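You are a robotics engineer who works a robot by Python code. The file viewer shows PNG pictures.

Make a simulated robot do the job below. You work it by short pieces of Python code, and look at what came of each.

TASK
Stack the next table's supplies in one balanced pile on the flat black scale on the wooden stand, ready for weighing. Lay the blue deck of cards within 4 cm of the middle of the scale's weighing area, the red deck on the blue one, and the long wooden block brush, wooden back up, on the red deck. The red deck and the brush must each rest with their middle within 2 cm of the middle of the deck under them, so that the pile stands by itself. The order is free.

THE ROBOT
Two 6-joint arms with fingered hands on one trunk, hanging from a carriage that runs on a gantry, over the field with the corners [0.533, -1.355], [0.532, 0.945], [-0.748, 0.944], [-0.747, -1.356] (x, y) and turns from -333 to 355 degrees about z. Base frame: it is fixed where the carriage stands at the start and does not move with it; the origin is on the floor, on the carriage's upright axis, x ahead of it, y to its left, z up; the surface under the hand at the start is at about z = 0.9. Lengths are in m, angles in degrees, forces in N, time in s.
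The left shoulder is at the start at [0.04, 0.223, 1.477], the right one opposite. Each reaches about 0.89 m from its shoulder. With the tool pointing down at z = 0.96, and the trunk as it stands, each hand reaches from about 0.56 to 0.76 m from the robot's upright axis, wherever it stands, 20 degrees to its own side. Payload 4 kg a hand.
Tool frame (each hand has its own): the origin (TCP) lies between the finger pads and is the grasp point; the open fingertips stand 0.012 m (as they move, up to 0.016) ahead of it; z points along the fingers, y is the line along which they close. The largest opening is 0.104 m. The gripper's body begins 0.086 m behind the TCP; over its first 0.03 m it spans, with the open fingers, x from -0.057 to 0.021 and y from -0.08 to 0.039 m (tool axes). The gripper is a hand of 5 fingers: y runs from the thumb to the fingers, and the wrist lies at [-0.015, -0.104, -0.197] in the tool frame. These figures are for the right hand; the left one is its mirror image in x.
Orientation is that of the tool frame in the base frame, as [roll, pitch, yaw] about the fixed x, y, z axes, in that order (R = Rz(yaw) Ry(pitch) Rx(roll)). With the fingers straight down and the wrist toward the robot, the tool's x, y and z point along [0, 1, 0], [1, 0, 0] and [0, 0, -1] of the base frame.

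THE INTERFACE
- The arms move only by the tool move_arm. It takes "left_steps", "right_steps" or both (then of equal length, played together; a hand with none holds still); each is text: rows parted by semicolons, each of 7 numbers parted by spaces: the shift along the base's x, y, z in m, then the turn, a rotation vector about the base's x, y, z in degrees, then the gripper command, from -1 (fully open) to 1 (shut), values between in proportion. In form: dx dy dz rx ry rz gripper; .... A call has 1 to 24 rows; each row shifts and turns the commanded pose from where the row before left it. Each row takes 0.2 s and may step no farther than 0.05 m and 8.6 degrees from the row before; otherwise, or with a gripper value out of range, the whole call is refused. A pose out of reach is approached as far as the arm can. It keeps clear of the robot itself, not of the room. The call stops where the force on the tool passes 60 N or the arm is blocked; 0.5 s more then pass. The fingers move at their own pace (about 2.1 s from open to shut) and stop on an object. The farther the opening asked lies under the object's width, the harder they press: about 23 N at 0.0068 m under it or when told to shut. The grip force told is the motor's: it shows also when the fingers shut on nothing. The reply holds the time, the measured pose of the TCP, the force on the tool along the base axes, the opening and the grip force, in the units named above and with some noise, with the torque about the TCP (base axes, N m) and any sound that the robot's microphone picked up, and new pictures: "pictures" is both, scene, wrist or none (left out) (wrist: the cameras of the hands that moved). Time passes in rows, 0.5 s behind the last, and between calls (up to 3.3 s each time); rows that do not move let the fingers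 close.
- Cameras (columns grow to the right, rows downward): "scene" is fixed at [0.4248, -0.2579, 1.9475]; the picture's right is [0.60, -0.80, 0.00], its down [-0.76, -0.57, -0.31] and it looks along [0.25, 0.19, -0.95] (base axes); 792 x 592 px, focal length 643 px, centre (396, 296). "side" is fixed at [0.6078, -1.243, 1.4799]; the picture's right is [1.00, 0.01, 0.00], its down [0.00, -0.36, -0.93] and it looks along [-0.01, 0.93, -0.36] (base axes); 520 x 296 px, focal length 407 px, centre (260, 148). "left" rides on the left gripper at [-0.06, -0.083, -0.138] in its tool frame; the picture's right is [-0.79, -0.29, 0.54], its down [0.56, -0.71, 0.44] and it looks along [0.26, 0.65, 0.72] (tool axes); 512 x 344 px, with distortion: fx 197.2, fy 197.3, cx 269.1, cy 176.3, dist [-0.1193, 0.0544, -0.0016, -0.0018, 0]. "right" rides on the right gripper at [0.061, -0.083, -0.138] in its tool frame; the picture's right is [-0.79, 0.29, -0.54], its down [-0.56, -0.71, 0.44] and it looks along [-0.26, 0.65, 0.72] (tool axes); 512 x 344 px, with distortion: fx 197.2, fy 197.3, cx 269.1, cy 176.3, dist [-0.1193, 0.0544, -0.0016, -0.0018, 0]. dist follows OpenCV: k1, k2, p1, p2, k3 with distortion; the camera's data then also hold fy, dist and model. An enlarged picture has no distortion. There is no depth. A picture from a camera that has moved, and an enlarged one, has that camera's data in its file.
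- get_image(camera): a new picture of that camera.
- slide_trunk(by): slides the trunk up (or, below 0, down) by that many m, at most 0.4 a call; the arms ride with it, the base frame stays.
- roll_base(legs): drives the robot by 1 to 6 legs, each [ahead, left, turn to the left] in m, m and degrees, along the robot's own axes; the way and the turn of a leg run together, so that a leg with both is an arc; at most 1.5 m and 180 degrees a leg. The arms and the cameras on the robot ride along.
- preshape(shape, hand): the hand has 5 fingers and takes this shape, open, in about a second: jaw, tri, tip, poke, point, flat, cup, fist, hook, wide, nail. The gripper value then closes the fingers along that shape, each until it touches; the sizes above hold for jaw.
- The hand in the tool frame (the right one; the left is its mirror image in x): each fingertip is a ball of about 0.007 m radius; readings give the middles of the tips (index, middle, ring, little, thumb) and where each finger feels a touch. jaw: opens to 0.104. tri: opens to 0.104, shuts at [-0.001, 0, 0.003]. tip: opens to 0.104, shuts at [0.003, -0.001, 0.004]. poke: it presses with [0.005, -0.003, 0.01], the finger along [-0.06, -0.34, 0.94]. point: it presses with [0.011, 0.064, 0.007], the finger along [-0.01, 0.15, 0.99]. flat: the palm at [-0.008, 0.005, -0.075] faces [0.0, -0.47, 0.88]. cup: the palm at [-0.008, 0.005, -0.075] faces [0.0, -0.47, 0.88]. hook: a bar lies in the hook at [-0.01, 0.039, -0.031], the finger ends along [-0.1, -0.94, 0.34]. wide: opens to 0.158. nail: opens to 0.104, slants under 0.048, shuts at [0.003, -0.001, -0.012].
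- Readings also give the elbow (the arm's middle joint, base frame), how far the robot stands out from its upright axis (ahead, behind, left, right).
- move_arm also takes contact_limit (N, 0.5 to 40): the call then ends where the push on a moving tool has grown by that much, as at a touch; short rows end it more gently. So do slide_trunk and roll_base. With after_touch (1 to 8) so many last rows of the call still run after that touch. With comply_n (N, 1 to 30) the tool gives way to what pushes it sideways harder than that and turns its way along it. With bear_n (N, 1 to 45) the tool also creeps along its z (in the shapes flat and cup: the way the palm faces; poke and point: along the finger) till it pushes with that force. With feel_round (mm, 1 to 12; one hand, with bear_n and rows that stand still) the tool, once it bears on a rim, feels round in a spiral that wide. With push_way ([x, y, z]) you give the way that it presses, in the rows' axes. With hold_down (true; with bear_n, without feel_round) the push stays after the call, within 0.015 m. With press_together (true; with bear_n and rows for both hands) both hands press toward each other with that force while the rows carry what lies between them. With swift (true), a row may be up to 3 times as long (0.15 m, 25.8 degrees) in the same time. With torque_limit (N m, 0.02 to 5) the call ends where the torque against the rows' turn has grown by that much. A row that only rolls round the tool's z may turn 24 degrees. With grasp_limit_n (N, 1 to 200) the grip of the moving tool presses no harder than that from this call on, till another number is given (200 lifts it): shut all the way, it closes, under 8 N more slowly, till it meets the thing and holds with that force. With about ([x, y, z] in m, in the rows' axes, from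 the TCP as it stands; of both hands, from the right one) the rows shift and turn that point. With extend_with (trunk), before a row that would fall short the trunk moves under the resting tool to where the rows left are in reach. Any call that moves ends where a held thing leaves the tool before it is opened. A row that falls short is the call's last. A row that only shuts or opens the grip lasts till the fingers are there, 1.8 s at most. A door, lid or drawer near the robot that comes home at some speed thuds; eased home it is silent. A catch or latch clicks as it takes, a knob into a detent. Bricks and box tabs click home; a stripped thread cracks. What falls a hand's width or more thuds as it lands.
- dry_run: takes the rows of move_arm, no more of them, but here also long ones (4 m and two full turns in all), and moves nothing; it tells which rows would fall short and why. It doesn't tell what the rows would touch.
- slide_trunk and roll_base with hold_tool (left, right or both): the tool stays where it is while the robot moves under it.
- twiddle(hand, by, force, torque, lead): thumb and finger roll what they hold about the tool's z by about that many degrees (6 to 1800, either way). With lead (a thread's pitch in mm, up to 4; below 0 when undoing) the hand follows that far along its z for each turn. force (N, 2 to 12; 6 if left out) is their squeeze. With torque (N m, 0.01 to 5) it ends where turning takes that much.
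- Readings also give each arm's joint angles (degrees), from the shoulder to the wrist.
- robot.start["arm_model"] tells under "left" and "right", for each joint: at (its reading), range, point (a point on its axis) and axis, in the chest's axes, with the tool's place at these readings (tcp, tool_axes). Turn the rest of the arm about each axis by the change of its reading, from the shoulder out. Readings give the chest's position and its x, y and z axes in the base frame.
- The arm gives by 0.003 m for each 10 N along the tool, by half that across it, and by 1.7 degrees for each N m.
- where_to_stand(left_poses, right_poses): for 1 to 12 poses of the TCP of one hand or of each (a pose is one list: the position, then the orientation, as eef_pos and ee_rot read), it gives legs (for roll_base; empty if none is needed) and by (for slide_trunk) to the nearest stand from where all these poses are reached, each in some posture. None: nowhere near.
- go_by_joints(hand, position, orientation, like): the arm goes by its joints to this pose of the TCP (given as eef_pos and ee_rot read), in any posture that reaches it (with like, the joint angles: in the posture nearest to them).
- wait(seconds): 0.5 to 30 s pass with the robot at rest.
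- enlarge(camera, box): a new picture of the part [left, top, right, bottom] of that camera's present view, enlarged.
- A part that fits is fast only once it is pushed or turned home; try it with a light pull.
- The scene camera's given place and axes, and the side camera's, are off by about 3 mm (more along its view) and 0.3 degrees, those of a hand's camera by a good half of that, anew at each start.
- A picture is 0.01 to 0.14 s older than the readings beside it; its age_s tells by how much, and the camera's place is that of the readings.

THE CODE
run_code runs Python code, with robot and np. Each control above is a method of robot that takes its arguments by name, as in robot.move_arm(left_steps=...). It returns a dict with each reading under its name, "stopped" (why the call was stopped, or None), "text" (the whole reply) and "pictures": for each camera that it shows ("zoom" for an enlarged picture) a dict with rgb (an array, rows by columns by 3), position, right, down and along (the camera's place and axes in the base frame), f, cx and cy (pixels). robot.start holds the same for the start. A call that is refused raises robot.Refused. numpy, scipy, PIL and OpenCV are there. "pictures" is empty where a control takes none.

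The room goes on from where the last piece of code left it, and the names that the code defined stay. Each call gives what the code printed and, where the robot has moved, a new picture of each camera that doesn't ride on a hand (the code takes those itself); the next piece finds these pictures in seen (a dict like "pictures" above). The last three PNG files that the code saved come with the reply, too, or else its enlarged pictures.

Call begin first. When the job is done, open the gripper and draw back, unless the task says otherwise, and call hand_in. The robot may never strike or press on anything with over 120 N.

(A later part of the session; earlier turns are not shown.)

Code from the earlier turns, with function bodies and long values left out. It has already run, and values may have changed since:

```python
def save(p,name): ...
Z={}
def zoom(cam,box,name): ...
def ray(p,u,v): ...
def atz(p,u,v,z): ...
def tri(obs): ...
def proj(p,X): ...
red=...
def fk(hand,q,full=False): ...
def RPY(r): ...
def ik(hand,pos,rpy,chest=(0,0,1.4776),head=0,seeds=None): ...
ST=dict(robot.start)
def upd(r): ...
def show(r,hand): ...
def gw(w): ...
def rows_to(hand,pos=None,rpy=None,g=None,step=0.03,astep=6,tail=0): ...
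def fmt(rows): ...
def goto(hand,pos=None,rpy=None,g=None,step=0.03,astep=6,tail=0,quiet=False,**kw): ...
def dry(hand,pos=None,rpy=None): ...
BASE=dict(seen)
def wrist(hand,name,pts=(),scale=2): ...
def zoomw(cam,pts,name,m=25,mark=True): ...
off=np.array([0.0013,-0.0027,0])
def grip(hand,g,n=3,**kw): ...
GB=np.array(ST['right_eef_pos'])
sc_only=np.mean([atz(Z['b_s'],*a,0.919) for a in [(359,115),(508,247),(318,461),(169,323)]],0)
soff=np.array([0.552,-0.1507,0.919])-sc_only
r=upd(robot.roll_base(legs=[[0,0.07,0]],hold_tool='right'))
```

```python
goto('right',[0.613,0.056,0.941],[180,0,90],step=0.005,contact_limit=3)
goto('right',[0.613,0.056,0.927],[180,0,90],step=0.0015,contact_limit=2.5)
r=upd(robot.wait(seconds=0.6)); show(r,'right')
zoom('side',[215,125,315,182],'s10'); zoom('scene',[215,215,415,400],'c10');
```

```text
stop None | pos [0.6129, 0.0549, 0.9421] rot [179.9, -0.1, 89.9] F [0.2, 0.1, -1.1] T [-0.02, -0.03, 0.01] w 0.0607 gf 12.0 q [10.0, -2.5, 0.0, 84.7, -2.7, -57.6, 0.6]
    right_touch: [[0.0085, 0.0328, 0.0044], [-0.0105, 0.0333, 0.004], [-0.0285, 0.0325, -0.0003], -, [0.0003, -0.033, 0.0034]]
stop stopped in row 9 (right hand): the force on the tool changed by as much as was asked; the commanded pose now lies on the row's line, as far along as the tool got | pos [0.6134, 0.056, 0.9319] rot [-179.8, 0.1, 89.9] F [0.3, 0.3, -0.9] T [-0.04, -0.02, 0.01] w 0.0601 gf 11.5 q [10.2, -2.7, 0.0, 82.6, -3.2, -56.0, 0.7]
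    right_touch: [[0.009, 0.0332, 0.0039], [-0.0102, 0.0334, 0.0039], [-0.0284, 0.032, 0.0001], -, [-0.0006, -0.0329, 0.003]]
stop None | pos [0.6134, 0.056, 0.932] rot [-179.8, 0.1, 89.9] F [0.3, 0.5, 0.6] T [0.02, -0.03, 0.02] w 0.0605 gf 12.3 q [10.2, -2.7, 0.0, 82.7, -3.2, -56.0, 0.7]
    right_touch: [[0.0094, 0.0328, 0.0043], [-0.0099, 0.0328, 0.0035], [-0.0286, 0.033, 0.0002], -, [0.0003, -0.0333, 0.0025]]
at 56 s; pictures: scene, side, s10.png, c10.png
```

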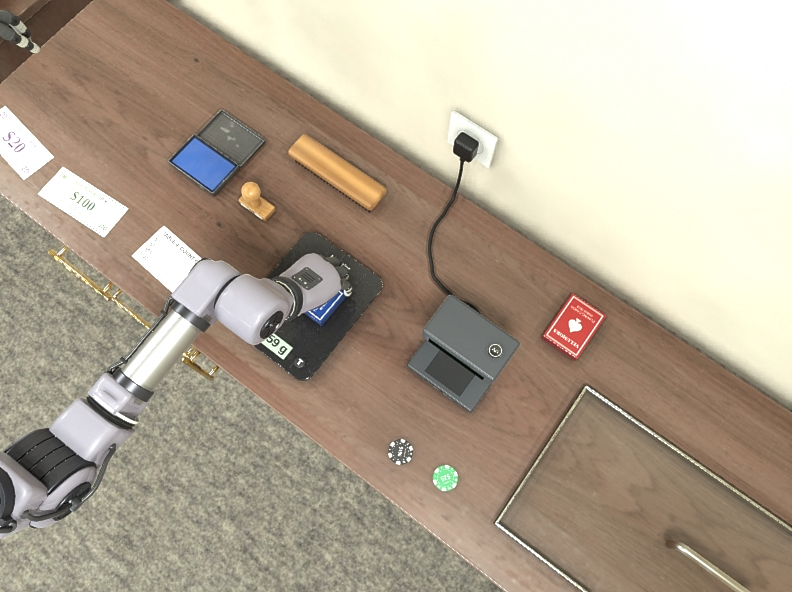

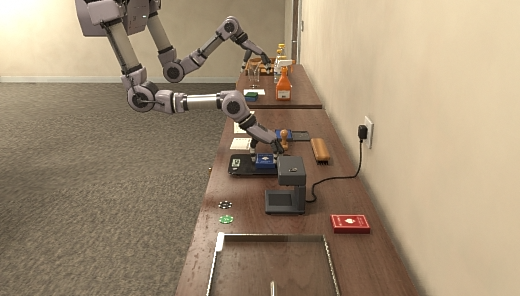

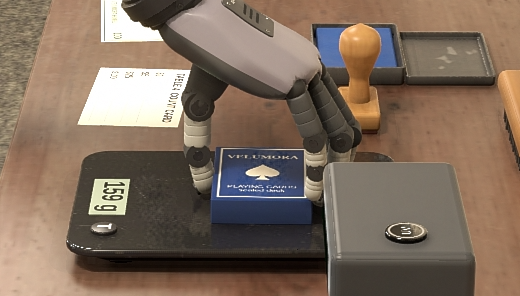

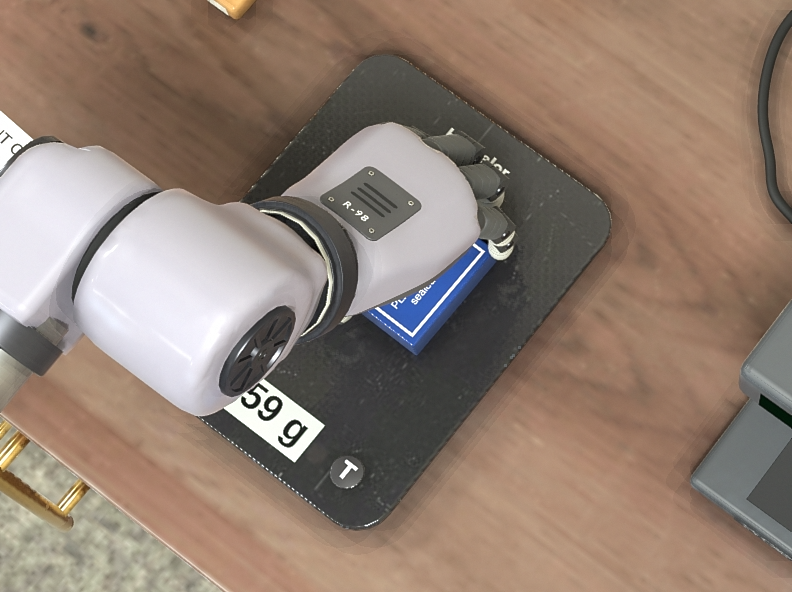

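```python
grip('right',gw(0.088),n=5)
goto('right',[0.613,0.056,0.98],None,step=0.01)
goto('right',[0.57,0.0,1.13],[180,0,135],step=0.03,tail=1)
for c,h in [((0.37,-0.02,1.4776),0),((0.37,0.03,1.4776),0),((0.28,-0.02,1.4776),15),((0.30,0.02,1.4776),15),((0.26,-0.02,1.4776),25)]:
    print(c,h)
    for z in (0.914,1.0,1.13):
        s=ik('right',(0.832,-0.325,z),[180,0,180],c,h,seeds=[[25,20,80,50,-90,-70]])
        print('   ',z,[np.round(x).tolist() for x in s],[np.round(RPY([0,0,h])@fk('right',x,True)[2][3]+c,3) for x in s])
for pos,yaw in [((0.38,0.30,1.08),90),((0.40,0.30,1.12),90),((0.36,0.36,1.10),110)]:
    print(pos,ik('left',pos,[180,0,yaw],seeds=[[10,10,120,0,-90,0]]))
```

```text
stop None | pos [0.6133, 0.056, 0.9318] rot [-179.7, 0.1, 89.9] F [-0.2, -0.3, 0.7] T [0.03, 0.02, -0.04] w 0.0898 gf 0.1 q [10.2, -2.7, 0.0, 82.6, -3.2, -56.1, 0.7]
[[0.01, 0.0509, 0.0037], [-0.0101, 0.0508, 0.0042], [-0.0298, 0.0507, 0.0011], [-0.0525, 0.0488, -0.0152], [-0.0002, -0.052, 0.0035]]
stop None | pos [0.6115, 0.0541, 0.9819] rot [-179.7, 0.1, 89.9] F [0.0, -0.4, -0.4] T [0.03, 0.03, 0.0] w 0.0898 gf 0.0 q [10.2, -3.0, 0.0, 91.8, -3.3, -65.3, 0.2]
stop None | pos [0.5714, 0.0013, 1.1301] rot [179.7, 0.0, 135.2] F [0.5, -0.5, -0.3] T [-0.01, 0.0, -0.03] w 0.0898 gf 0.1 q [14.9, 26.7, 0.0, 112.7, 51.1, -92.0, -26.4]
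(0.37, -0.02, 1.4776) 0
    0.914 [[19.0, 17.0, 0.0, 71.0, 53.0, -94.0, -94.0]] [array([ 0.544, -0.342,  1.175])]
    1.0 [[17.0, 21.0, 0.0, 89.0, 59.0, -103.0, -81.0]] [array([ 0.532, -0.367,  1.179])]
    1.13 [[21.0, 29.0, 0.0, 105.0, 73.0, -112.0, -62.0]] [array([ 0.548, -0.409,  1.208])]
(0.37, 0.03, 1.4776) 0
    0.914 [[21.0, 22.0, 0.0, 64.0, 57.0, -93.0, -99.0]] [array([ 0.555, -0.32 ,  1.191])]
    1.0 [[18.0, 27.0, 0.0, 83.0, 64.0, -102.0, -85.0]] [array([ 0.535, -0.349,  1.196])]
    1.13 [[22.0, 36.0, 0.0, 100.0, 78.0, -109.0, -67.0]] [array([ 0.541, -0.396,  1.231])]
(0.28, -0.02, 1.4776) 15
    0.914 [[20.0, 31.0, 0.0, 59.0, 66.0, -85.0, -94.0]] [array([ 0.548, -0.362,  1.211])]
    1.0 [[15.0, 38.0, 0.0, 79.0, 74.0, -90.0, -80.0]] [array([ 0.527, -0.406,  1.225])]
    1.13 [[16.0, 51.0, 0.0, 95.0, 87.0, -94.0, -63.0]] [array([ 0.53 , -0.462,  1.278])]
(0.3, 0.02, 1.4776) 15
    0.914 [[17.0, 36.0, 0.0, 60.0, 72.0, -85.0, -97.0]] [array([ 0.553, -0.351,  1.218])]
    1.0 [[10.0, 45.0, 0.0, 80.0, 81.0, -87.0, -82.0]] [array([ 0.529, -0.401,  1.242])]
    1.13 [[8.0, 61.0, 0.0, 96.0, 97.0, -87.0, -68.0]] [array([ 0.526, -0.462,  1.318])]
(0.26, -0.02, 1.4776) 25
    0.914 [[9.0, 43.0, 0.0, 62.0, 82.0, -77.0, -93.0]] [array([ 0.551, -0.39 ,  1.234])]
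    1.0 [[-0.0, 55.0, 0.0, 81.0, 92.0, -75.0, -79.0]] [array([ 0.536, -0.449,  1.281])]
    1.13 [[-14.0, 84.0, 0.0, 95.0, 119.0, -62.0, -73.0]] [array([ 0.554, -0.507,  1.437])]
(0.38, 0.3, 1.08) [array([-13.8498,  11.7147,   0.    , 134.7534,   7.4214, -83.3649,   8.2765])]
(0.4, 0.3, 1.12) [array([ -6.4053,  12.3868,   0.    , 136.5364,   8.9804, -92.4218,   8.9674])]
(0.36, 0.36, 1.1) [array([-19.0627,  24.9946,   0.    , 137.5259,   3.1335, -84.7291,  36.0388])]
at 62 s; pictures: scene, side
```

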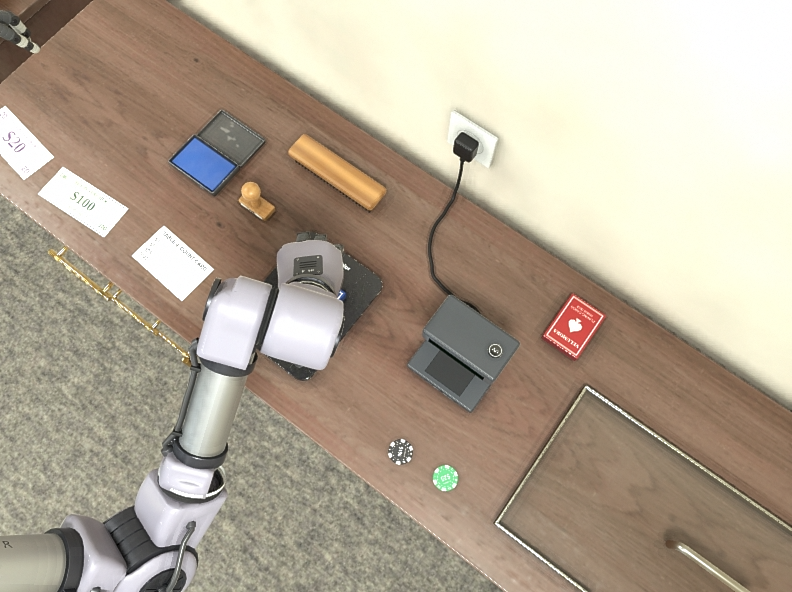

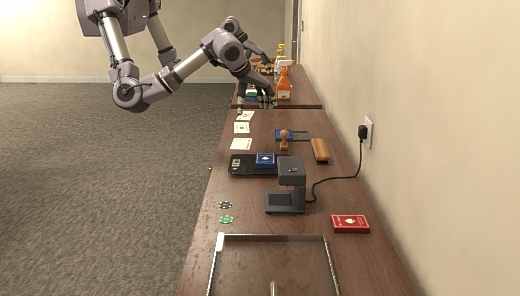

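```python
dry('right',[0.463,-0.12,1.13],[180,0,165])
goto('right',[0.463,-0.12,1.13],[180,0,165],step=0.03)
x,y,h=ST['robot x, y, heading']
r=upd(robot.roll_base(legs=[[0,-0.02-y,0],[0,0,15]])); print(r['robot x, y, heading'],r['stopped']); show(r,'right'); show(r,'left')
zoom('scene',[215,215,415,400],'c11'); zoom('side',[215,125,315,182],'s11'); zoom('scene',[510,275,642,375],'red_s2');
```

```text
every row is in reach
right fingertips at the last pose, as now bent (base frame): [[0.466, -0.069, 1.125], [0.485, -0.074, 1.125], [0.505, -0.079, 1.128], [0.526, -0.087, 1.144], [0.449, -0.171, 1.126]]
stop None | pos [0.4619, -0.1207, 1.1292] rot [-179.9, 0.3, 164.7] F [0.4, -0.6, 0.7] T [0.0, -0.04, 0.0] w 0.0898 gf 0.1 q [-6.0, 72.0, 0.0, 109.0, 102.9, -70.5, -62.2]
[0.0688, -0.018, 15.1] None
stop None | pos [0.5603, -0.3263, 1.128] rot [-179.8, 0.2, 179.7] F [-0.3, 0.1, 0.2] T [-0.01, -0.01, -0.02] w 0.0898 gf 0.1 q [-6.0, 71.9, 0.0, 109.0, 102.8, -70.6, -62.0]
stop None | pos [0.4786, 0.3838, 1.1392] rot [-180.0, 0.0, 105.3] F [0.4, -0.7, 1.2] T [-0.01, 0.0, -0.01] w 0.1034 gf 0.0 q [13.2, 2.2, 0.0, 119.5, 2.0, -95.7, 1.1]
at 67 s; pictures: scene, side, c11.png, s11.png, red_s2.png
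```

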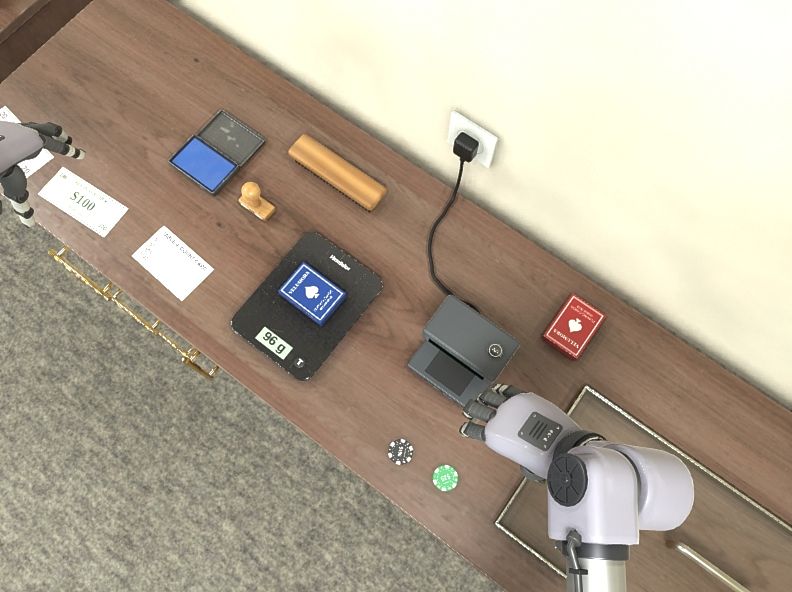

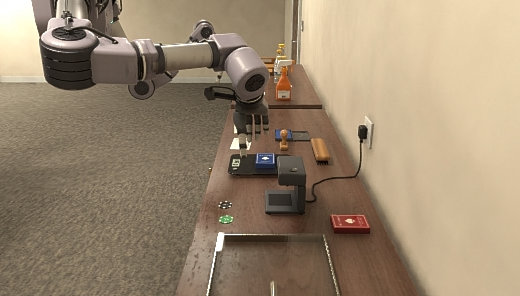

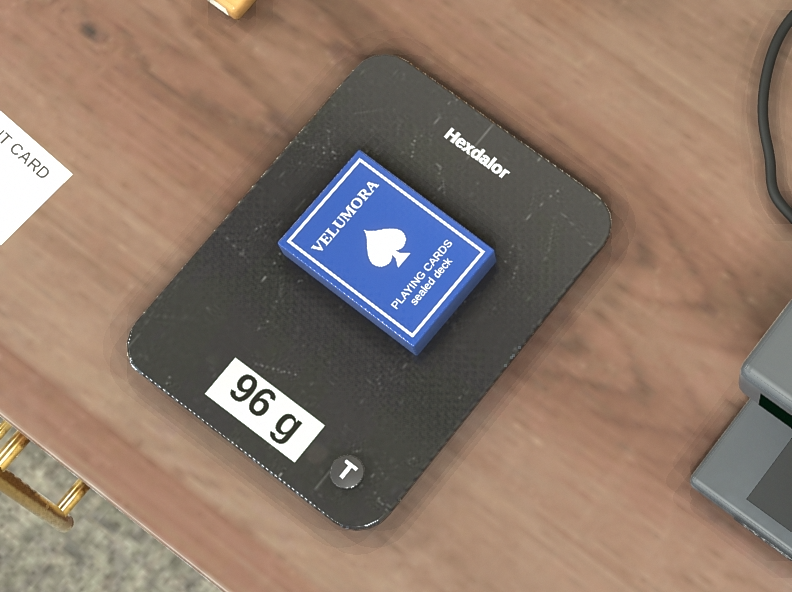

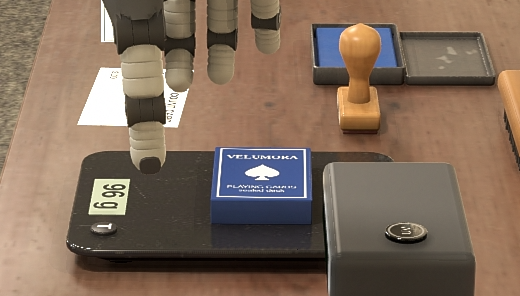

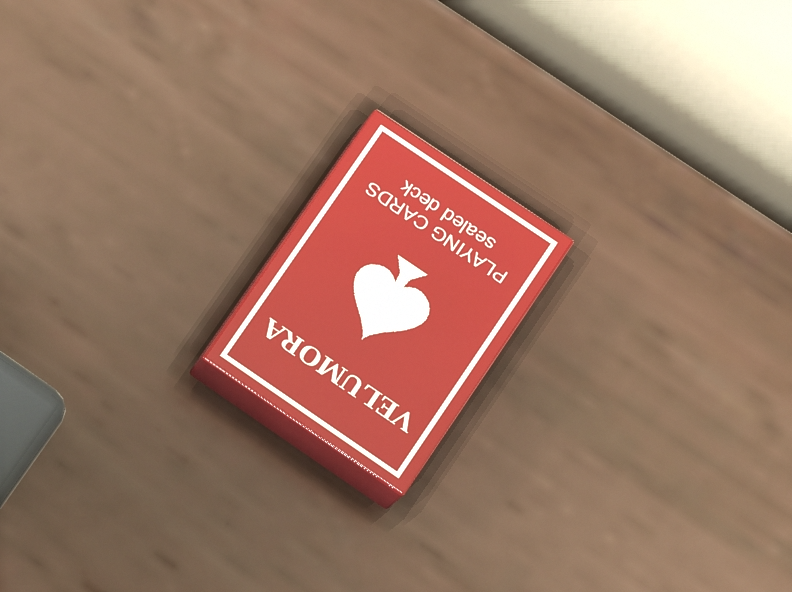

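```python
bs=np.array([tri([(Z['c11'],*a),(Z['s11'],*b)])[0] for a,b in [((359,150),(310,148)),((495,251),(312,199)),((414,345),(210,199)),((278,243),(215,148))]])
print(bs,bs.mean(0))
bs_only=np.mean([atz(Z['c11'],*a,0.9375) for a in [(359,150),(495,251),(414,345),(278,243)]],0); print(bs_only, bs_only+soff)
r_only=np.array([atz(Z['red_s2'],*a,0.919) for a in [(376,110),(573,240),(402,493),(203,357)]]); print(r_only.mean(0)+soff)
def drive_to(X,Y,**kw):
    x,y,h=ST['robot x, y, heading']; d=RPY([0,0,-h])@np.array([X-x,Y-y,0])
    r=upd(robot.roll_base(legs=[[float(d[0]),float(d[1]),0]],**kw)); print(r['robot x, y, heading'],r['stopped']); return r
r=drive_to(0.29,-0.02); show(r,'right'); show(r,'left')
rp=np.array([x[0] for x in red])+off
dry('right',[0.83,-0.325,0.99],[180,0,180])
goto('right',[0.81,-0.325,1.06],[180,0,180],step=0.02,tail=1)
wrist('right','w12',rp);
```

```text
[[0.6446 0.1036 0.9366]
 [0.6436 0.0112 0.9383]
 [0.5785 0.013  0.9373]
 [0.5794 0.1045 0.9359]] [0.6115 0.0581 0.937 ]
[0.6137 0.0583 0.9375] [0.6134 0.0545 0.9375]
[ 0.8336 -0.3253  0.919 ]
[0.2899, -0.016, 15.5] None
stop None | pos [0.78, -0.3261, 1.127] rot [-179.8, 0.3, 179.8] F [0.5, 0.7, 1.4] T [0.02, 0.02, 0.0] w 0.0898 gf 0.1 q [-6.0, 71.9, 0.0, 109.0, 102.8, -70.5, -62.0]
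stop None | pos [0.6974, 0.3853, 1.1399] rot [-180.0, 0.0, 105.4] F [-0.1, 0.1, 0.0] T [-0.01, 0.02, 0.02] w 0.1034 gf 0.0 q [13.2, 2.2, 0.0, 119.5, 2.0, -95.7, 1.1]
every row is in reach
right fingertips at the last pose, as now bent (base frame): [[0.819, -0.274, 0.987], [0.839, -0.273, 0.987], [0.859, -0.274, 0.99], [0.882, -0.276, 1.006], [0.829, -0.377, 0.988]]
stop None | pos [0.8109, -0.3249, 1.061] rot [179.9, 0.2, 179.7] F [0.1, 0.2, -0.7] T [0.02, 0.01, -0.03] w 0.0898 gf 0.1 q [5.3, 50.8, 0.0, 95.6, 86.0, -85.3, -68.8]
at 70 s; pictures: scene, side, w12.png
```

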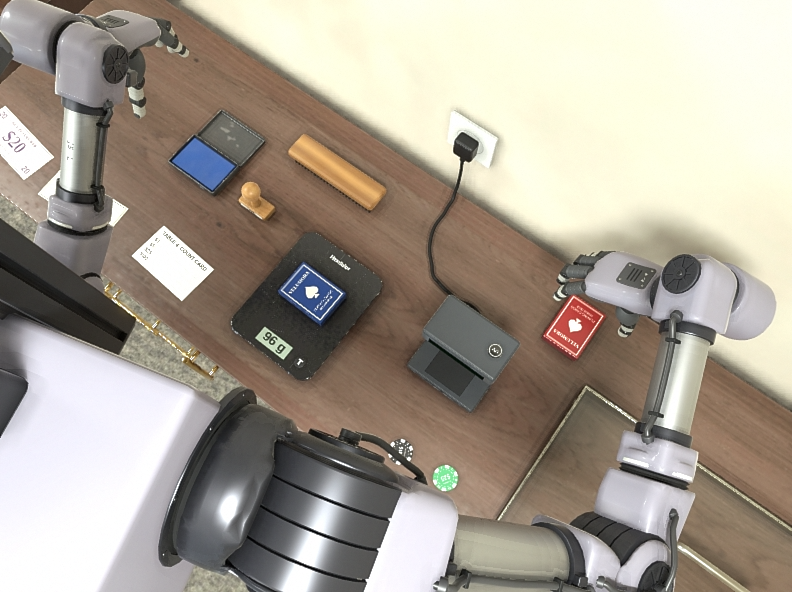

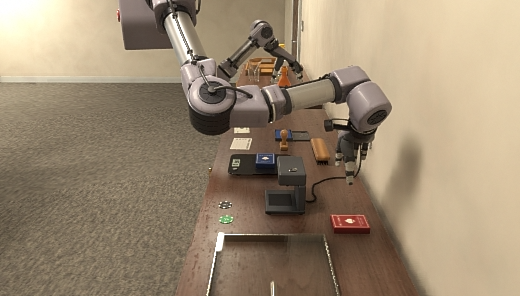

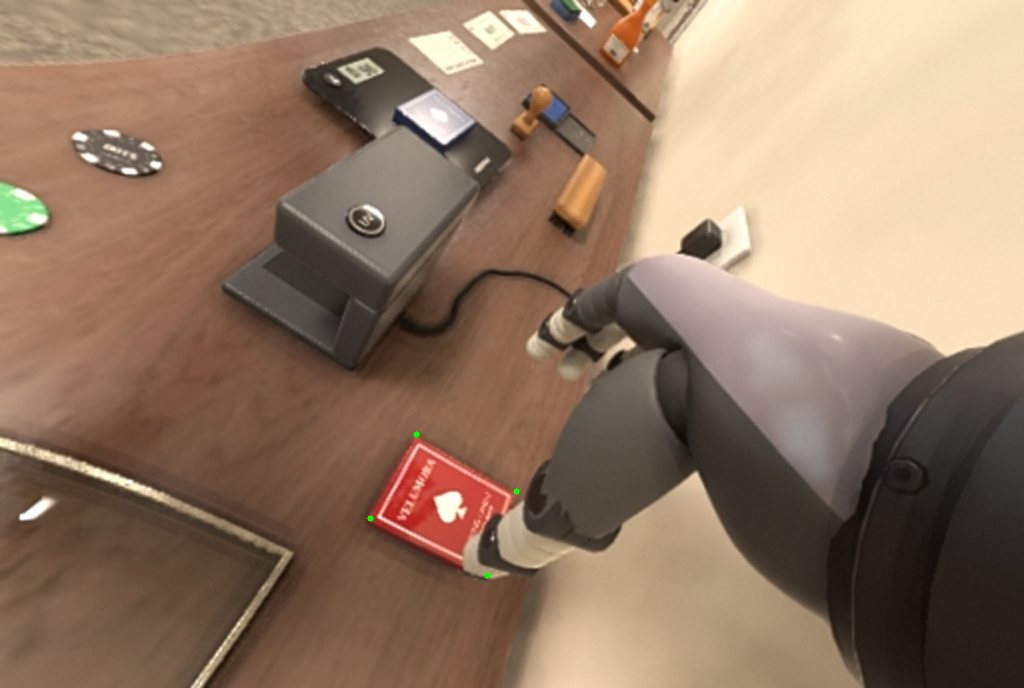

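```python
goto('right',[0.832,-0.3245,0.99],[180,0,180],step=0.015,contact_limit=6)
goto('right',[0.832,-0.3245,0.945],[180,0,180],step=0.01,tail=1,contact_limit=5)
wrist('right','w13',rp); zoom('side',[300,170,410,240],'s13');
```

```text
stop None | pos [0.8306, -0.324, 0.9904] rot [180.0, -0.2, -180.0] F [0.7, 0.2, 0.7] T [0.02, -0.01, 0.01] w 0.0898 gf 0.0 q [12.4, 39.4, 0.0, 79.8, 75.0, -88.5, -80.2]
stop None | pos [0.8335, -0.3259, 0.9435] rot [180.0, -0.2, -180.0] F [-0.4, -0.5, 0.5] T [0.03, 0.02, -0.03] w 0.0898 gf 0.0 q [15.4, 34.9, 0.0, 69.3, 70.5, -86.6, -88.1]
at 76 s; pictures: scene, side, w13.png, s13.png
```

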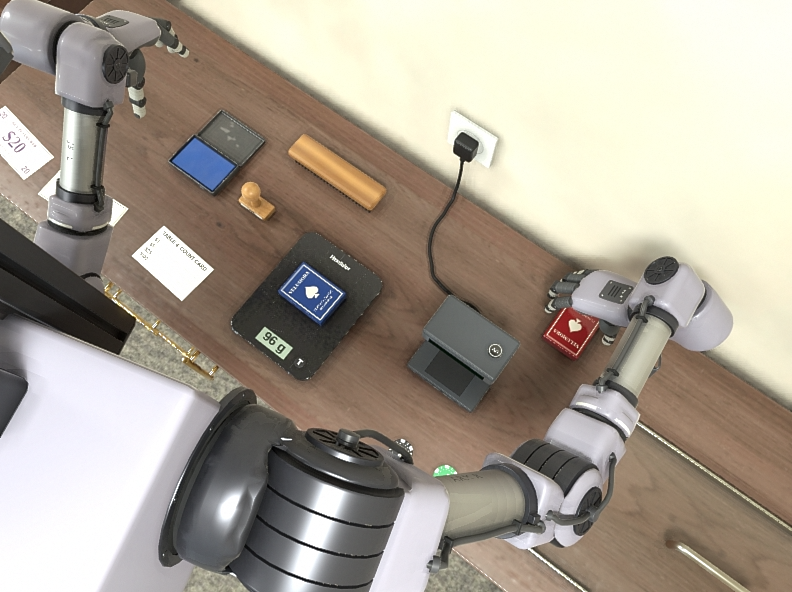

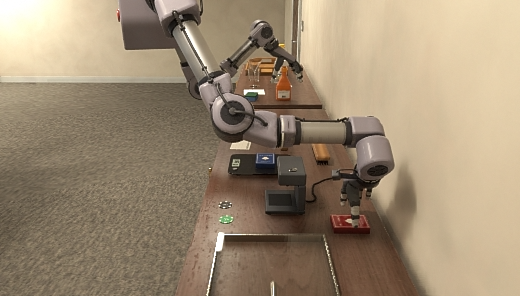

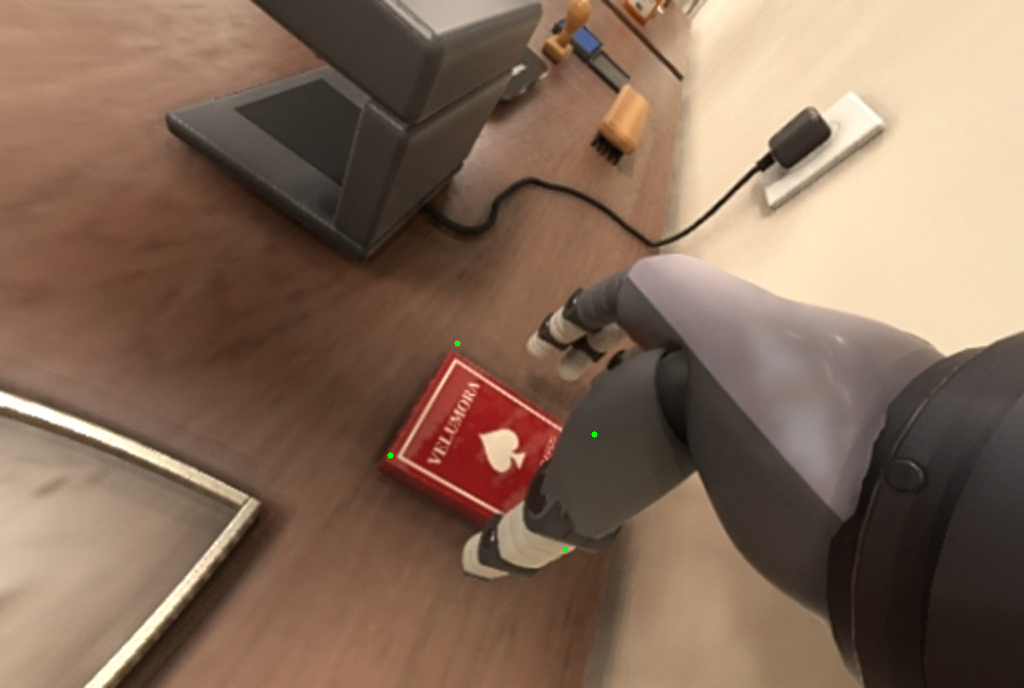

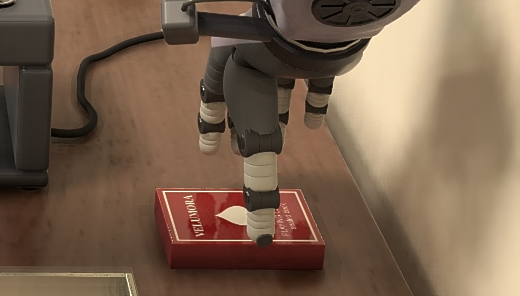

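```python
goto('right',[0.832,-0.325,0.9135],[180,0,180],step=0.005,tail=1,contact_limit=4)
wrist('right','w14',rp); zoom('side',[300,170,410,240],'s14');
```

```text
stop None | pos [0.8312, -0.3239, 0.9144] rot [180.0, -0.2, -180.0] F [0.0, -0.3, -0.3] T [-0.02, -0.01, 0.02] w 0.0898 gf 0.1 q [17.3, 32.4, 0.0, 62.6, 68.1, -84.7, -92.9]
at 78 s; pictures: scene, side, w14.png, s14.png
```

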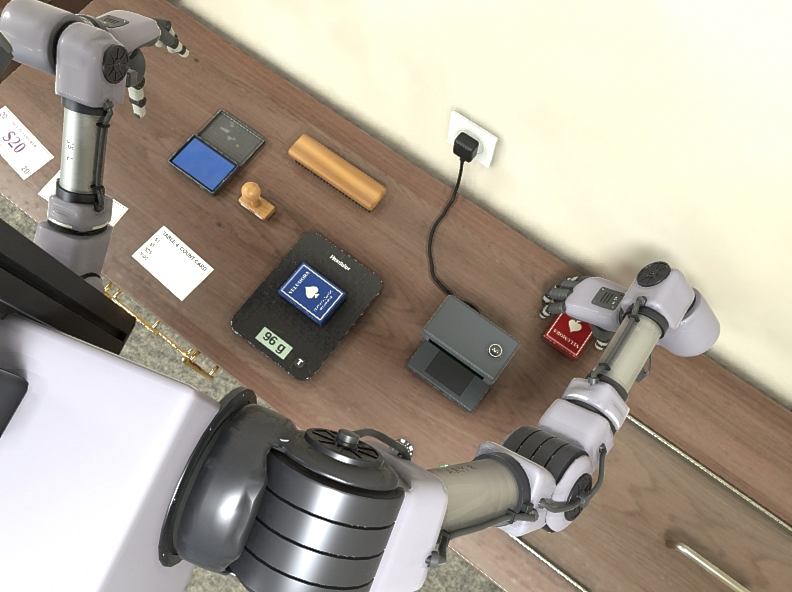

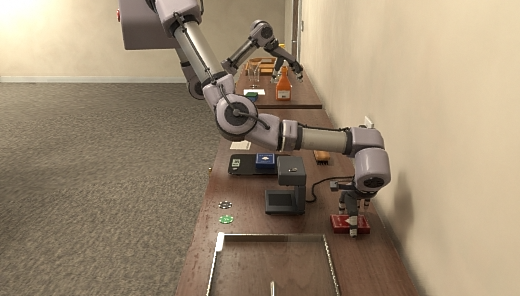

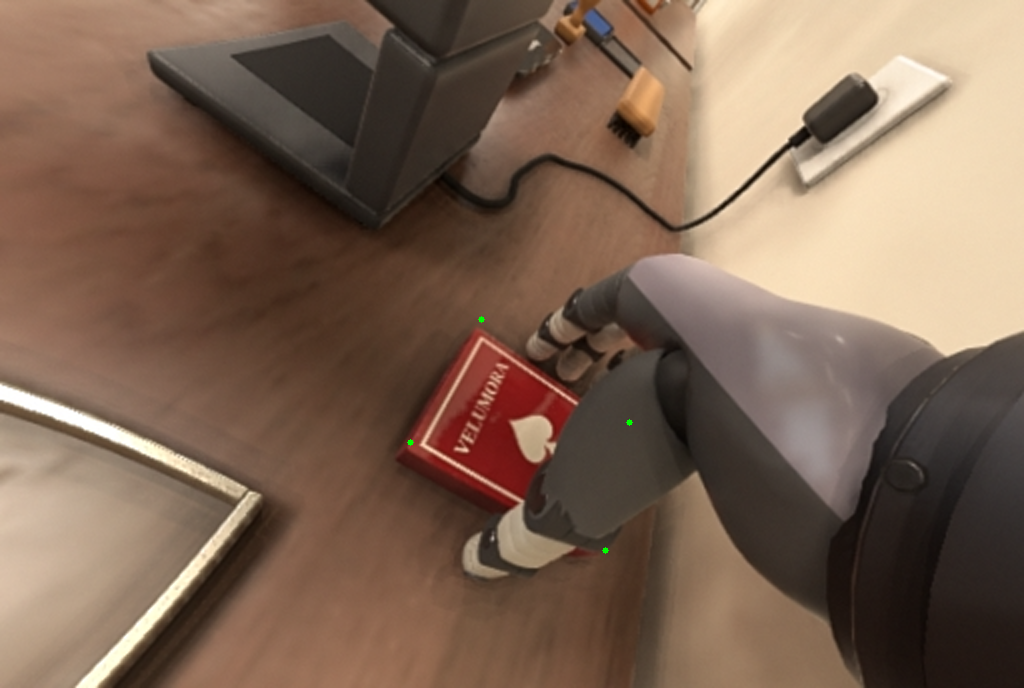

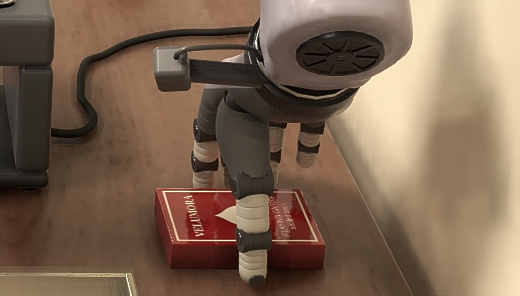

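```python
r=grip('right',gw(0.045),n=6,grasp_limit_n=12)
GR=np.array(ST['right_eef_pos'])
if 0.055<r['right_gripper_width']<0.068:
    goto('right',[0.830,-0.324,0.95],None,step=0.008)
    goto('right',[0.80,-0.325,1.11],None,step=0.02,tail=1)
wrist('right','w15');
```

```text
stop None | pos [0.831, -0.3237, 0.9142] rot [180.0, -0.2, -180.0] F [-0.9, 0.0, -1.0] T [0.02, 0.02, 0.01] w 0.0601 gf 11.8 q [17.3, 32.4, 0.0, 62.6, 68.1, -84.7, -92.9]
    right_touch: [[0.0091, 0.0318, 0.004], [-0.0099, 0.0328, 0.0043], [-0.0288, 0.032, 0.0007], -, [0.0, -0.0338, 0.0033]]
[[0.0091, 0.0372, 0.0046], [-0.0097, 0.0374, 0.0038], [-0.0284, 0.0375, 0.0004], [-0.0499, 0.0321, -0.0116], [0.0003, -0.0389, 0.0029]]
stop None | pos [0.8286, -0.3243, 0.9504] rot [-179.9, -0.2, -180.0] F [0.1, -0.6, -1.8] T [0.03, 0.04, -0.01] w 0.0601 gf 12.0 q [13.8, 35.8, 0.0, 72.6, 71.4, -86.7, -86.0]
    right_touch: [[0.0092, 0.0321, 0.0042], [-0.0094, 0.0318, 0.0035], [-0.0293, 0.0316, -0.0002], -, [0.0, -0.0341, 0.0036]]
stop None | pos [0.7996, -0.3251, 1.1108] rot [180.0, 0.3, -179.8] F [0.0, -0.1, -1.3] T [0.01, 0.01, 0.02] w 0.0601 gf 12.4 q [1.9, 60.7, 0.0, 103.3, 94.6, -80.9, -63.4]
    right_touch: [[0.0092, 0.0321, 0.0041], [-0.0095, 0.0318, 0.0041], [-0.0298, 0.0321, 0.0003], -, [0.0002, -0.0349, 0.0036]]
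at 84 s; pictures: scene, side, w15.png
```

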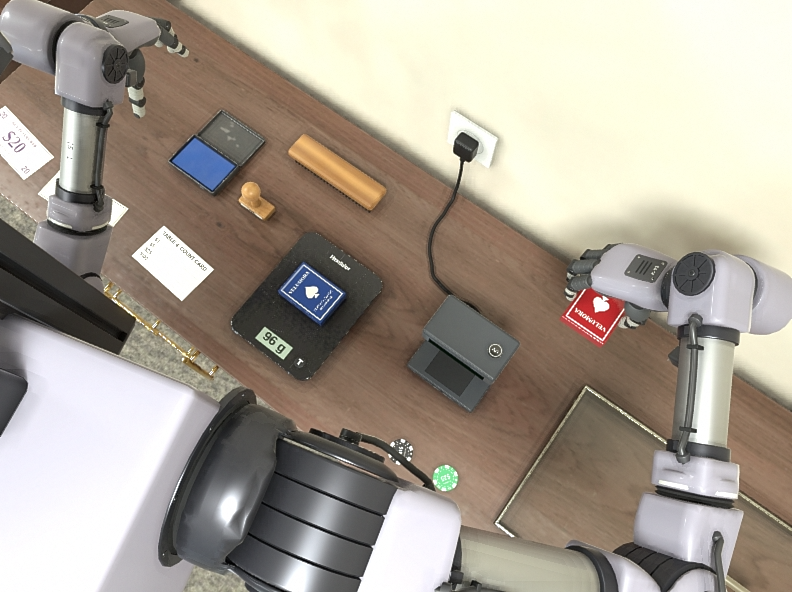

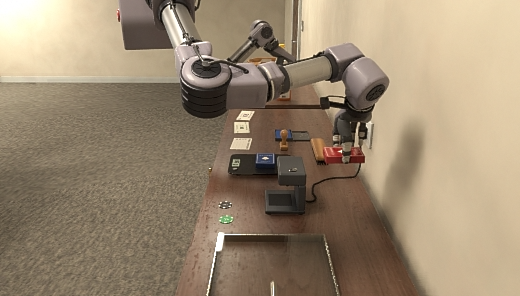

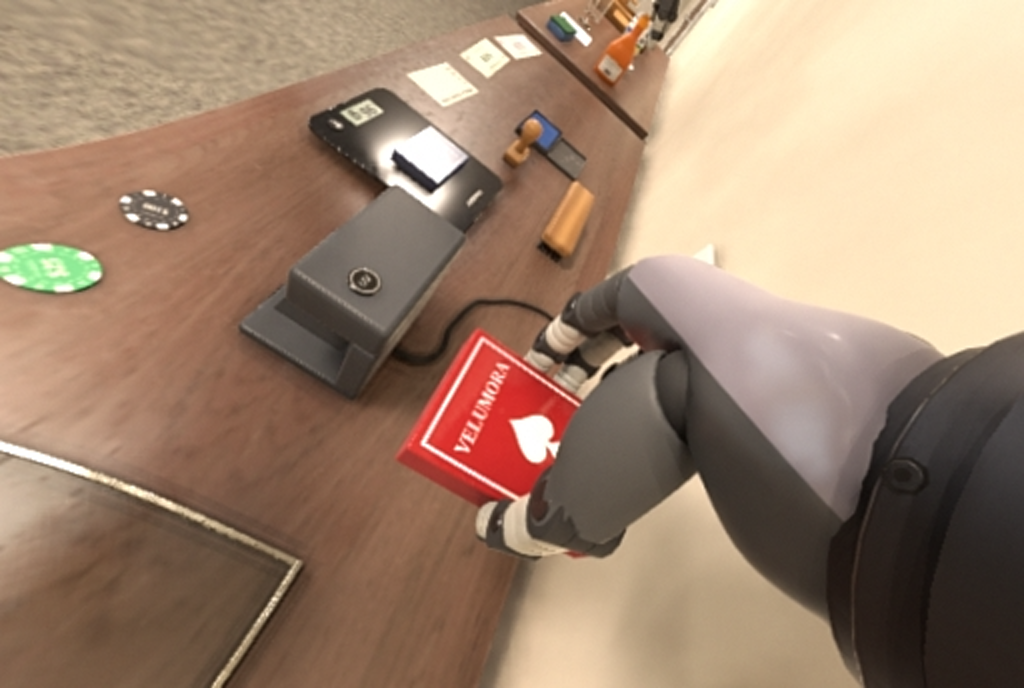

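```python
drive_to(0.07,-0.016)
x,y,h=ST['robot x, y, heading']
r=upd(robot.roll_base(legs=[[0,0,-h]])); print(r['robot x, y, heading'])
r=drive_to(0.07,0.305); show(r,'right')
dry('right',[0.56,0.02,1.07],[180,0,135])
goto('right',[0.56,0.02,1.07],[180,0,135],step=0.02,astep=5)
dry('right',[0.613,0.056,1.0],[180,0,90])
goto('right',[0.613,0.056,1.0],[180,0,90],step=0.015,astep=5,tail=1)
wrist('right','w16',bs); zoom('side',[215,115,325,182],'s16'); zoom('scene',[215,215,415,400],'c16');
```

```text
[0.0652, -0.0163, 15.3] None
[0.0663, -0.0169, -0.2]
[0.0684, 0.3077, 0.2] None
stop None | pos [0.482, -0.1246, 1.1108] rot [-180.0, 0.3, 165.1] F [-0.2, -0.9, -1.1] T [0.02, 0.0, 0.0] w 0.0599 gf 11.8 q [1.9, 60.8, 0.0, 103.3, 94.7, -80.9, -63.4]
    right_touch: [[0.0095, 0.032, 0.0046], [-0.0104, 0.0318, 0.004], [-0.029, 0.0318, 0.0001], -, [-0.0006, -0.034, 0.0032]]
every row is in reach
right fingertips at the last pose, as now bent (base frame): [[0.58, 0.052, 1.065], [0.593, 0.039, 1.065], [0.607, 0.026, 1.069], [0.618, 0.007, 1.081], [0.532, -0.008, 1.066]]
stop None | pos [0.5604, 0.0211, 1.0693] rot [-180.0, 0.1, 135.1] F [0.2, -0.2, -1.1] T [-0.01, 0.0, 0.06] w 0.0599 gf 11.9 q [9.8, 20.4, 0.0, 109.9, 44.1, -87.5, -32.1]
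    right_touch: [[0.0091, 0.0325, 0.004], [-0.0098, 0.0314, 0.0043], [-0.0286, 0.0317, -0.0003], -, [0.0001, -0.0344, 0.0023]]
every row is in reach
right fingertips at the last pose, as now bent (base frame): [[0.65, 0.064, 0.996], [0.65, 0.045, 0.996], [0.651, 0.026, 1.0], [0.645, 0.005, 1.012], [0.574, 0.055, 0.997]]
stop None | pos [0.6119, 0.0553, 1.0005] rot [179.9, -0.1, 89.9] F [0.4, 0.0, -0.9] T [0.02, -0.02, 0.0] w 0.0607 gf 12.4 q [10.5, -2.7, 0.0, 94.8, -2.7, -68.3, 0.2]
    right_touch: [[0.0088, 0.0323, 0.0032], [-0.01, 0.0323, 0.0031], [-0.03, 0.032, -0.0005], -, [-0.0011, -0.0335, 0.0028]]
at 95 s; pictures: scene, side, w16.png, s16.png, c16.png
```

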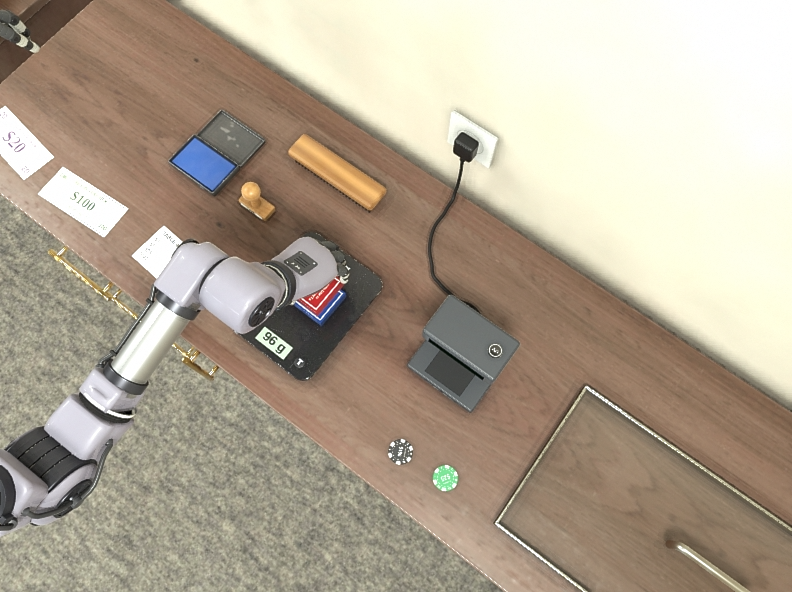

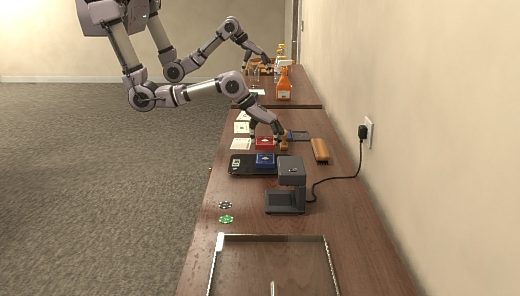

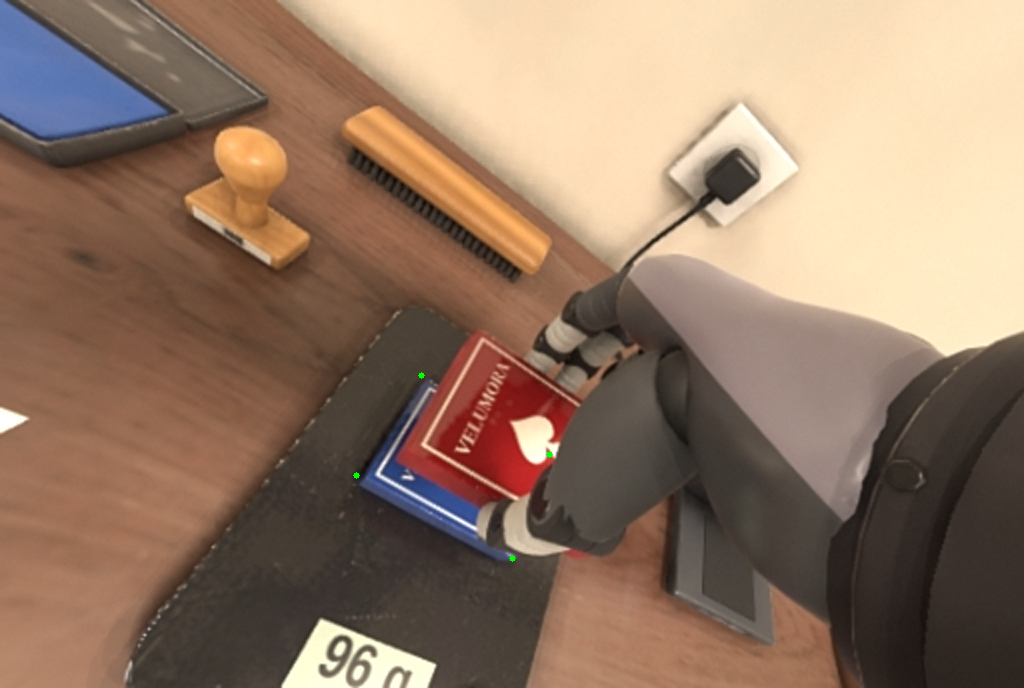

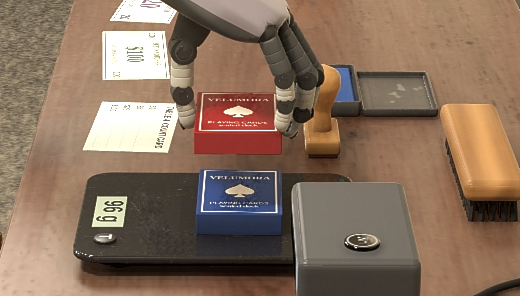

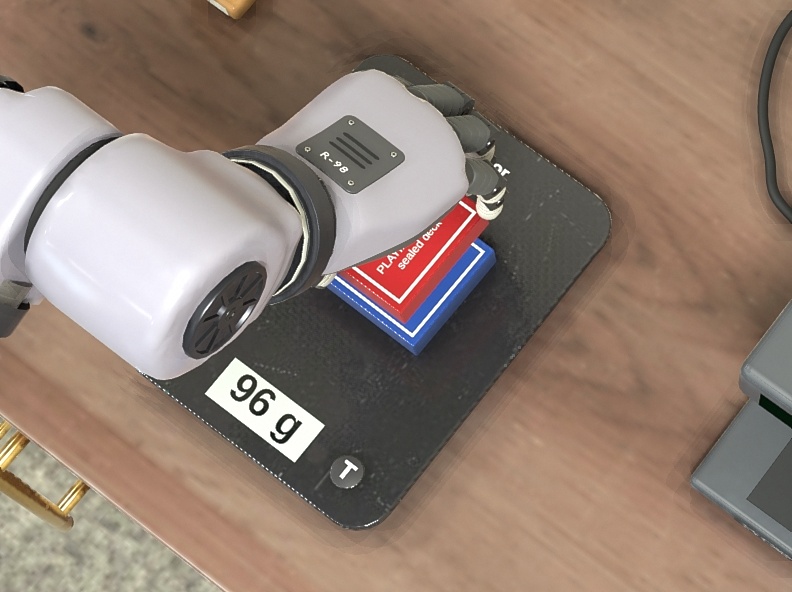

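```python
goto('right',[0.6138,0.0568,0.96],[180,0,90],step=0.005,tail=1,contact_limit=3)
goto('right',[0.6138,0.0568,0.946],[180,0,90],step=0.0015,contact_limit=2.5)
r=upd(robot.wait(seconds=0.6)); show(r,'right')
zoom('side',[215,125,315,182],'s17'); zoom('scene',[215,215,415,400],'c17');
```

```text
stop None | pos [0.6155, 0.0565, 0.96] rot [179.9, -0.1, 89.8] F [-0.4, -0.5, -0.9] T [-0.02, 0.03, 0.01] w 0.0605 gf 12.4 q [10.2, -2.7, 0.0, 87.8, -2.9, -61.0, 0.6]
    right_touch: [[0.0085, 0.0328, 0.004], [-0.01, 0.0325, 0.0049], [-0.0288, 0.032, 0.0003], -, [-0.0003, -0.0328, 0.0029]]
stop stopped in row 9 (right hand): the force on the tool changed by as much as was asked; the commanded pose now lies on the row's line, as far along as the tool got | pos [0.6145, 0.057, 0.9503] rot [180.0, -0.1, 89.8] F [-0.5, 0.8, 0.3] T [0.03, 0.0, 0.0] w 0.0605 gf 12.1 q [10.0, -2.7, 0.0, 86.3, -3.0, -59.2, 0.7]
    right_touch: [[0.0082, 0.0331, 0.0032], [-0.0099, 0.0323, 0.0041], [-0.0293, 0.0322, 0.0002], -, [0.0001, -0.0339, 0.0024]]
stop None | pos [0.614, 0.0565, 0.9502] rot [179.9, -0.1, 89.9] F [-0.3, 0.6, 0.3] T [-0.01, 0.03, -0.02] w 0.0604 gf 12.0 q [9.9, -2.6, 0.0, 86.4, -2.8, -59.3, 0.6]
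    right_touch: [[0.0095, 0.0317, 0.0037], [-0.0099, 0.0315, 0.0035], [-0.0294, 0.0319, -0.0003], -, [0.0001, -0.0337, 0.0032]]
at 100 s; pictures: scene, side, s17.png, c17.png
```

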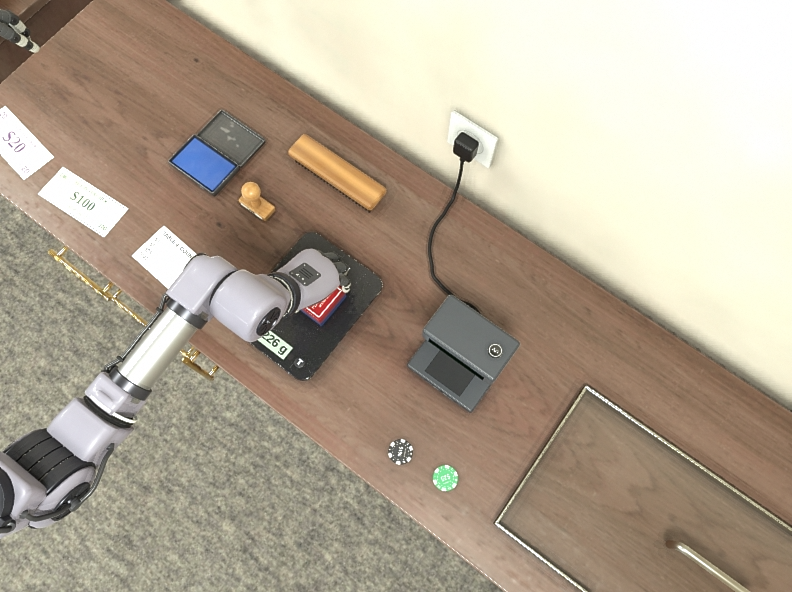

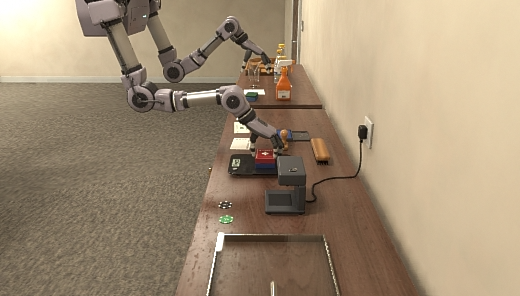

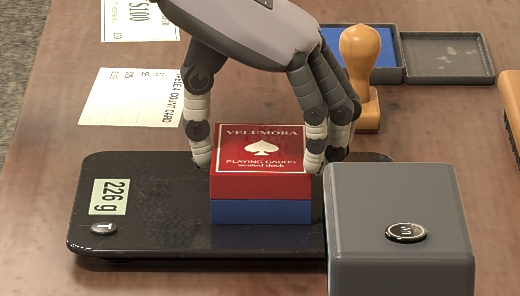

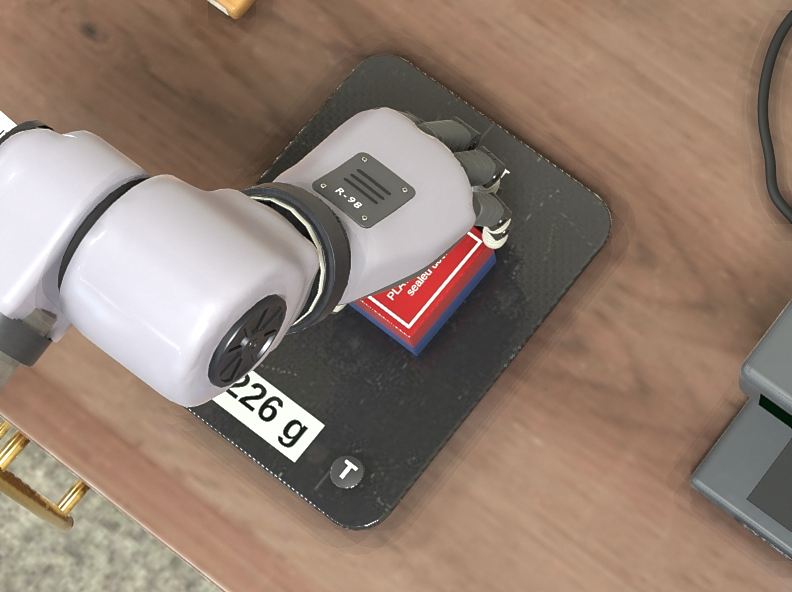

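```python
grip('right',gw(0.088),n=5)
goto('right',[0.614,0.0565,1.0],None,step=0.01)
goto('right',[0.57,0.03,1.09],[180,0,92],step=0.025,tail=1)
print('spray base',tri([(Z['w7'],668/2,100/2),(BASE['side'],283,97)]), 'nozzle',tri([(Z['w7'],733/2,22/2),(BASE['side'],285,62)]))
print('sponge',tri([(Z['w7'],617/2,42/2),(BASE['side'],251,94)]))
c=(0.2,0.40,1.4776)
for pos in [(0.8155,0.164,0.925),(0.8155,0.164,1.05),(0.614,0.056,1.05),(0.614,0.056,0.98)]:
    s=ik('right',pos,[180,0,90],c,seeds=[[25,10,90,0,-80,0]])
    print(pos,[np.round(x).tolist() for x in s],[np.round(fk('right',x,True)[2][3]+c,3) for x in s])
zoom('side',[215,125,315,182],'s18');
```

```text
stop None | pos [0.6132, 0.0558, 0.9511] rot [180.0, -0.1, 89.9] F [-0.3, 0.5, 0.7] T [-0.01, -0.01, 0.0] w 0.0884 gf 0.1 q [9.9, -2.6, 0.0, 86.4, -2.8, -59.2, 0.6]
[[0.0108, 0.0505, 0.0043], [-0.0097, 0.051, 0.0042], [-0.0297, 0.0511, 0.0007], [-0.0533, 0.0487, -0.0151], [-0.0006, -0.0519, 0.0036]]
stop None | pos [0.6138, 0.0561, 0.9993] rot [179.9, -0.1, 89.9] F [-0.5, 0.1, 0.3] T [-0.02, -0.02, -0.03] w 0.0884 gf 0.0 q [10.9, -3.0, 0.0, 94.1, -3.0, -67.9, 0.2]
stop None | pos [0.5696, 0.0304, 1.0903] rot [-179.8, 0.5, 92.1] F [0.2, 0.5, 0.3] T [0.03, 0.02, 0.02] w 0.0884 gf 0.1 q [8.7, 2.5, 0.0, 114.9, 3.1, -86.8, -0.8]
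spray base (array([0.7079, 0.9274, 0.9275]), [0.008794976706376103, 0.008794976706376476]) nozzle (array([0.7187, 1.0042, 1.109 ]), [0.004972937105815405, 0.004972937105815537])
sponge (array([0.5314, 1.0307, 0.9199]), [0.008454424499661726, 0.008454424499661517])
(0.8155, 0.164, 0.925) [[23.0, -4.0, 0.0, 62.0, -5.0, -49.0, 2.0]] [array([0.403, 0.2  , 1.174])]
(0.8155, 0.164, 1.05) [[24.0, -5.0, 0.0, 84.0, -5.0, -72.0, 1.0]] [array([0.408, 0.206, 1.177])]
(0.614, 0.056, 1.05) [[-12.0, 23.0, 0.0, 124.0, 15.0, -74.0, 13.0]] [array([0.203, 0.044, 1.161])]
(0.614, 0.056, 0.98) [[-13.0, 17.0, 0.0, 114.0, 12.0, -63.0, 8.0]] [array([0.194, 0.075, 1.151])]
at 106 s; pictures: scene, side, s18.png
```

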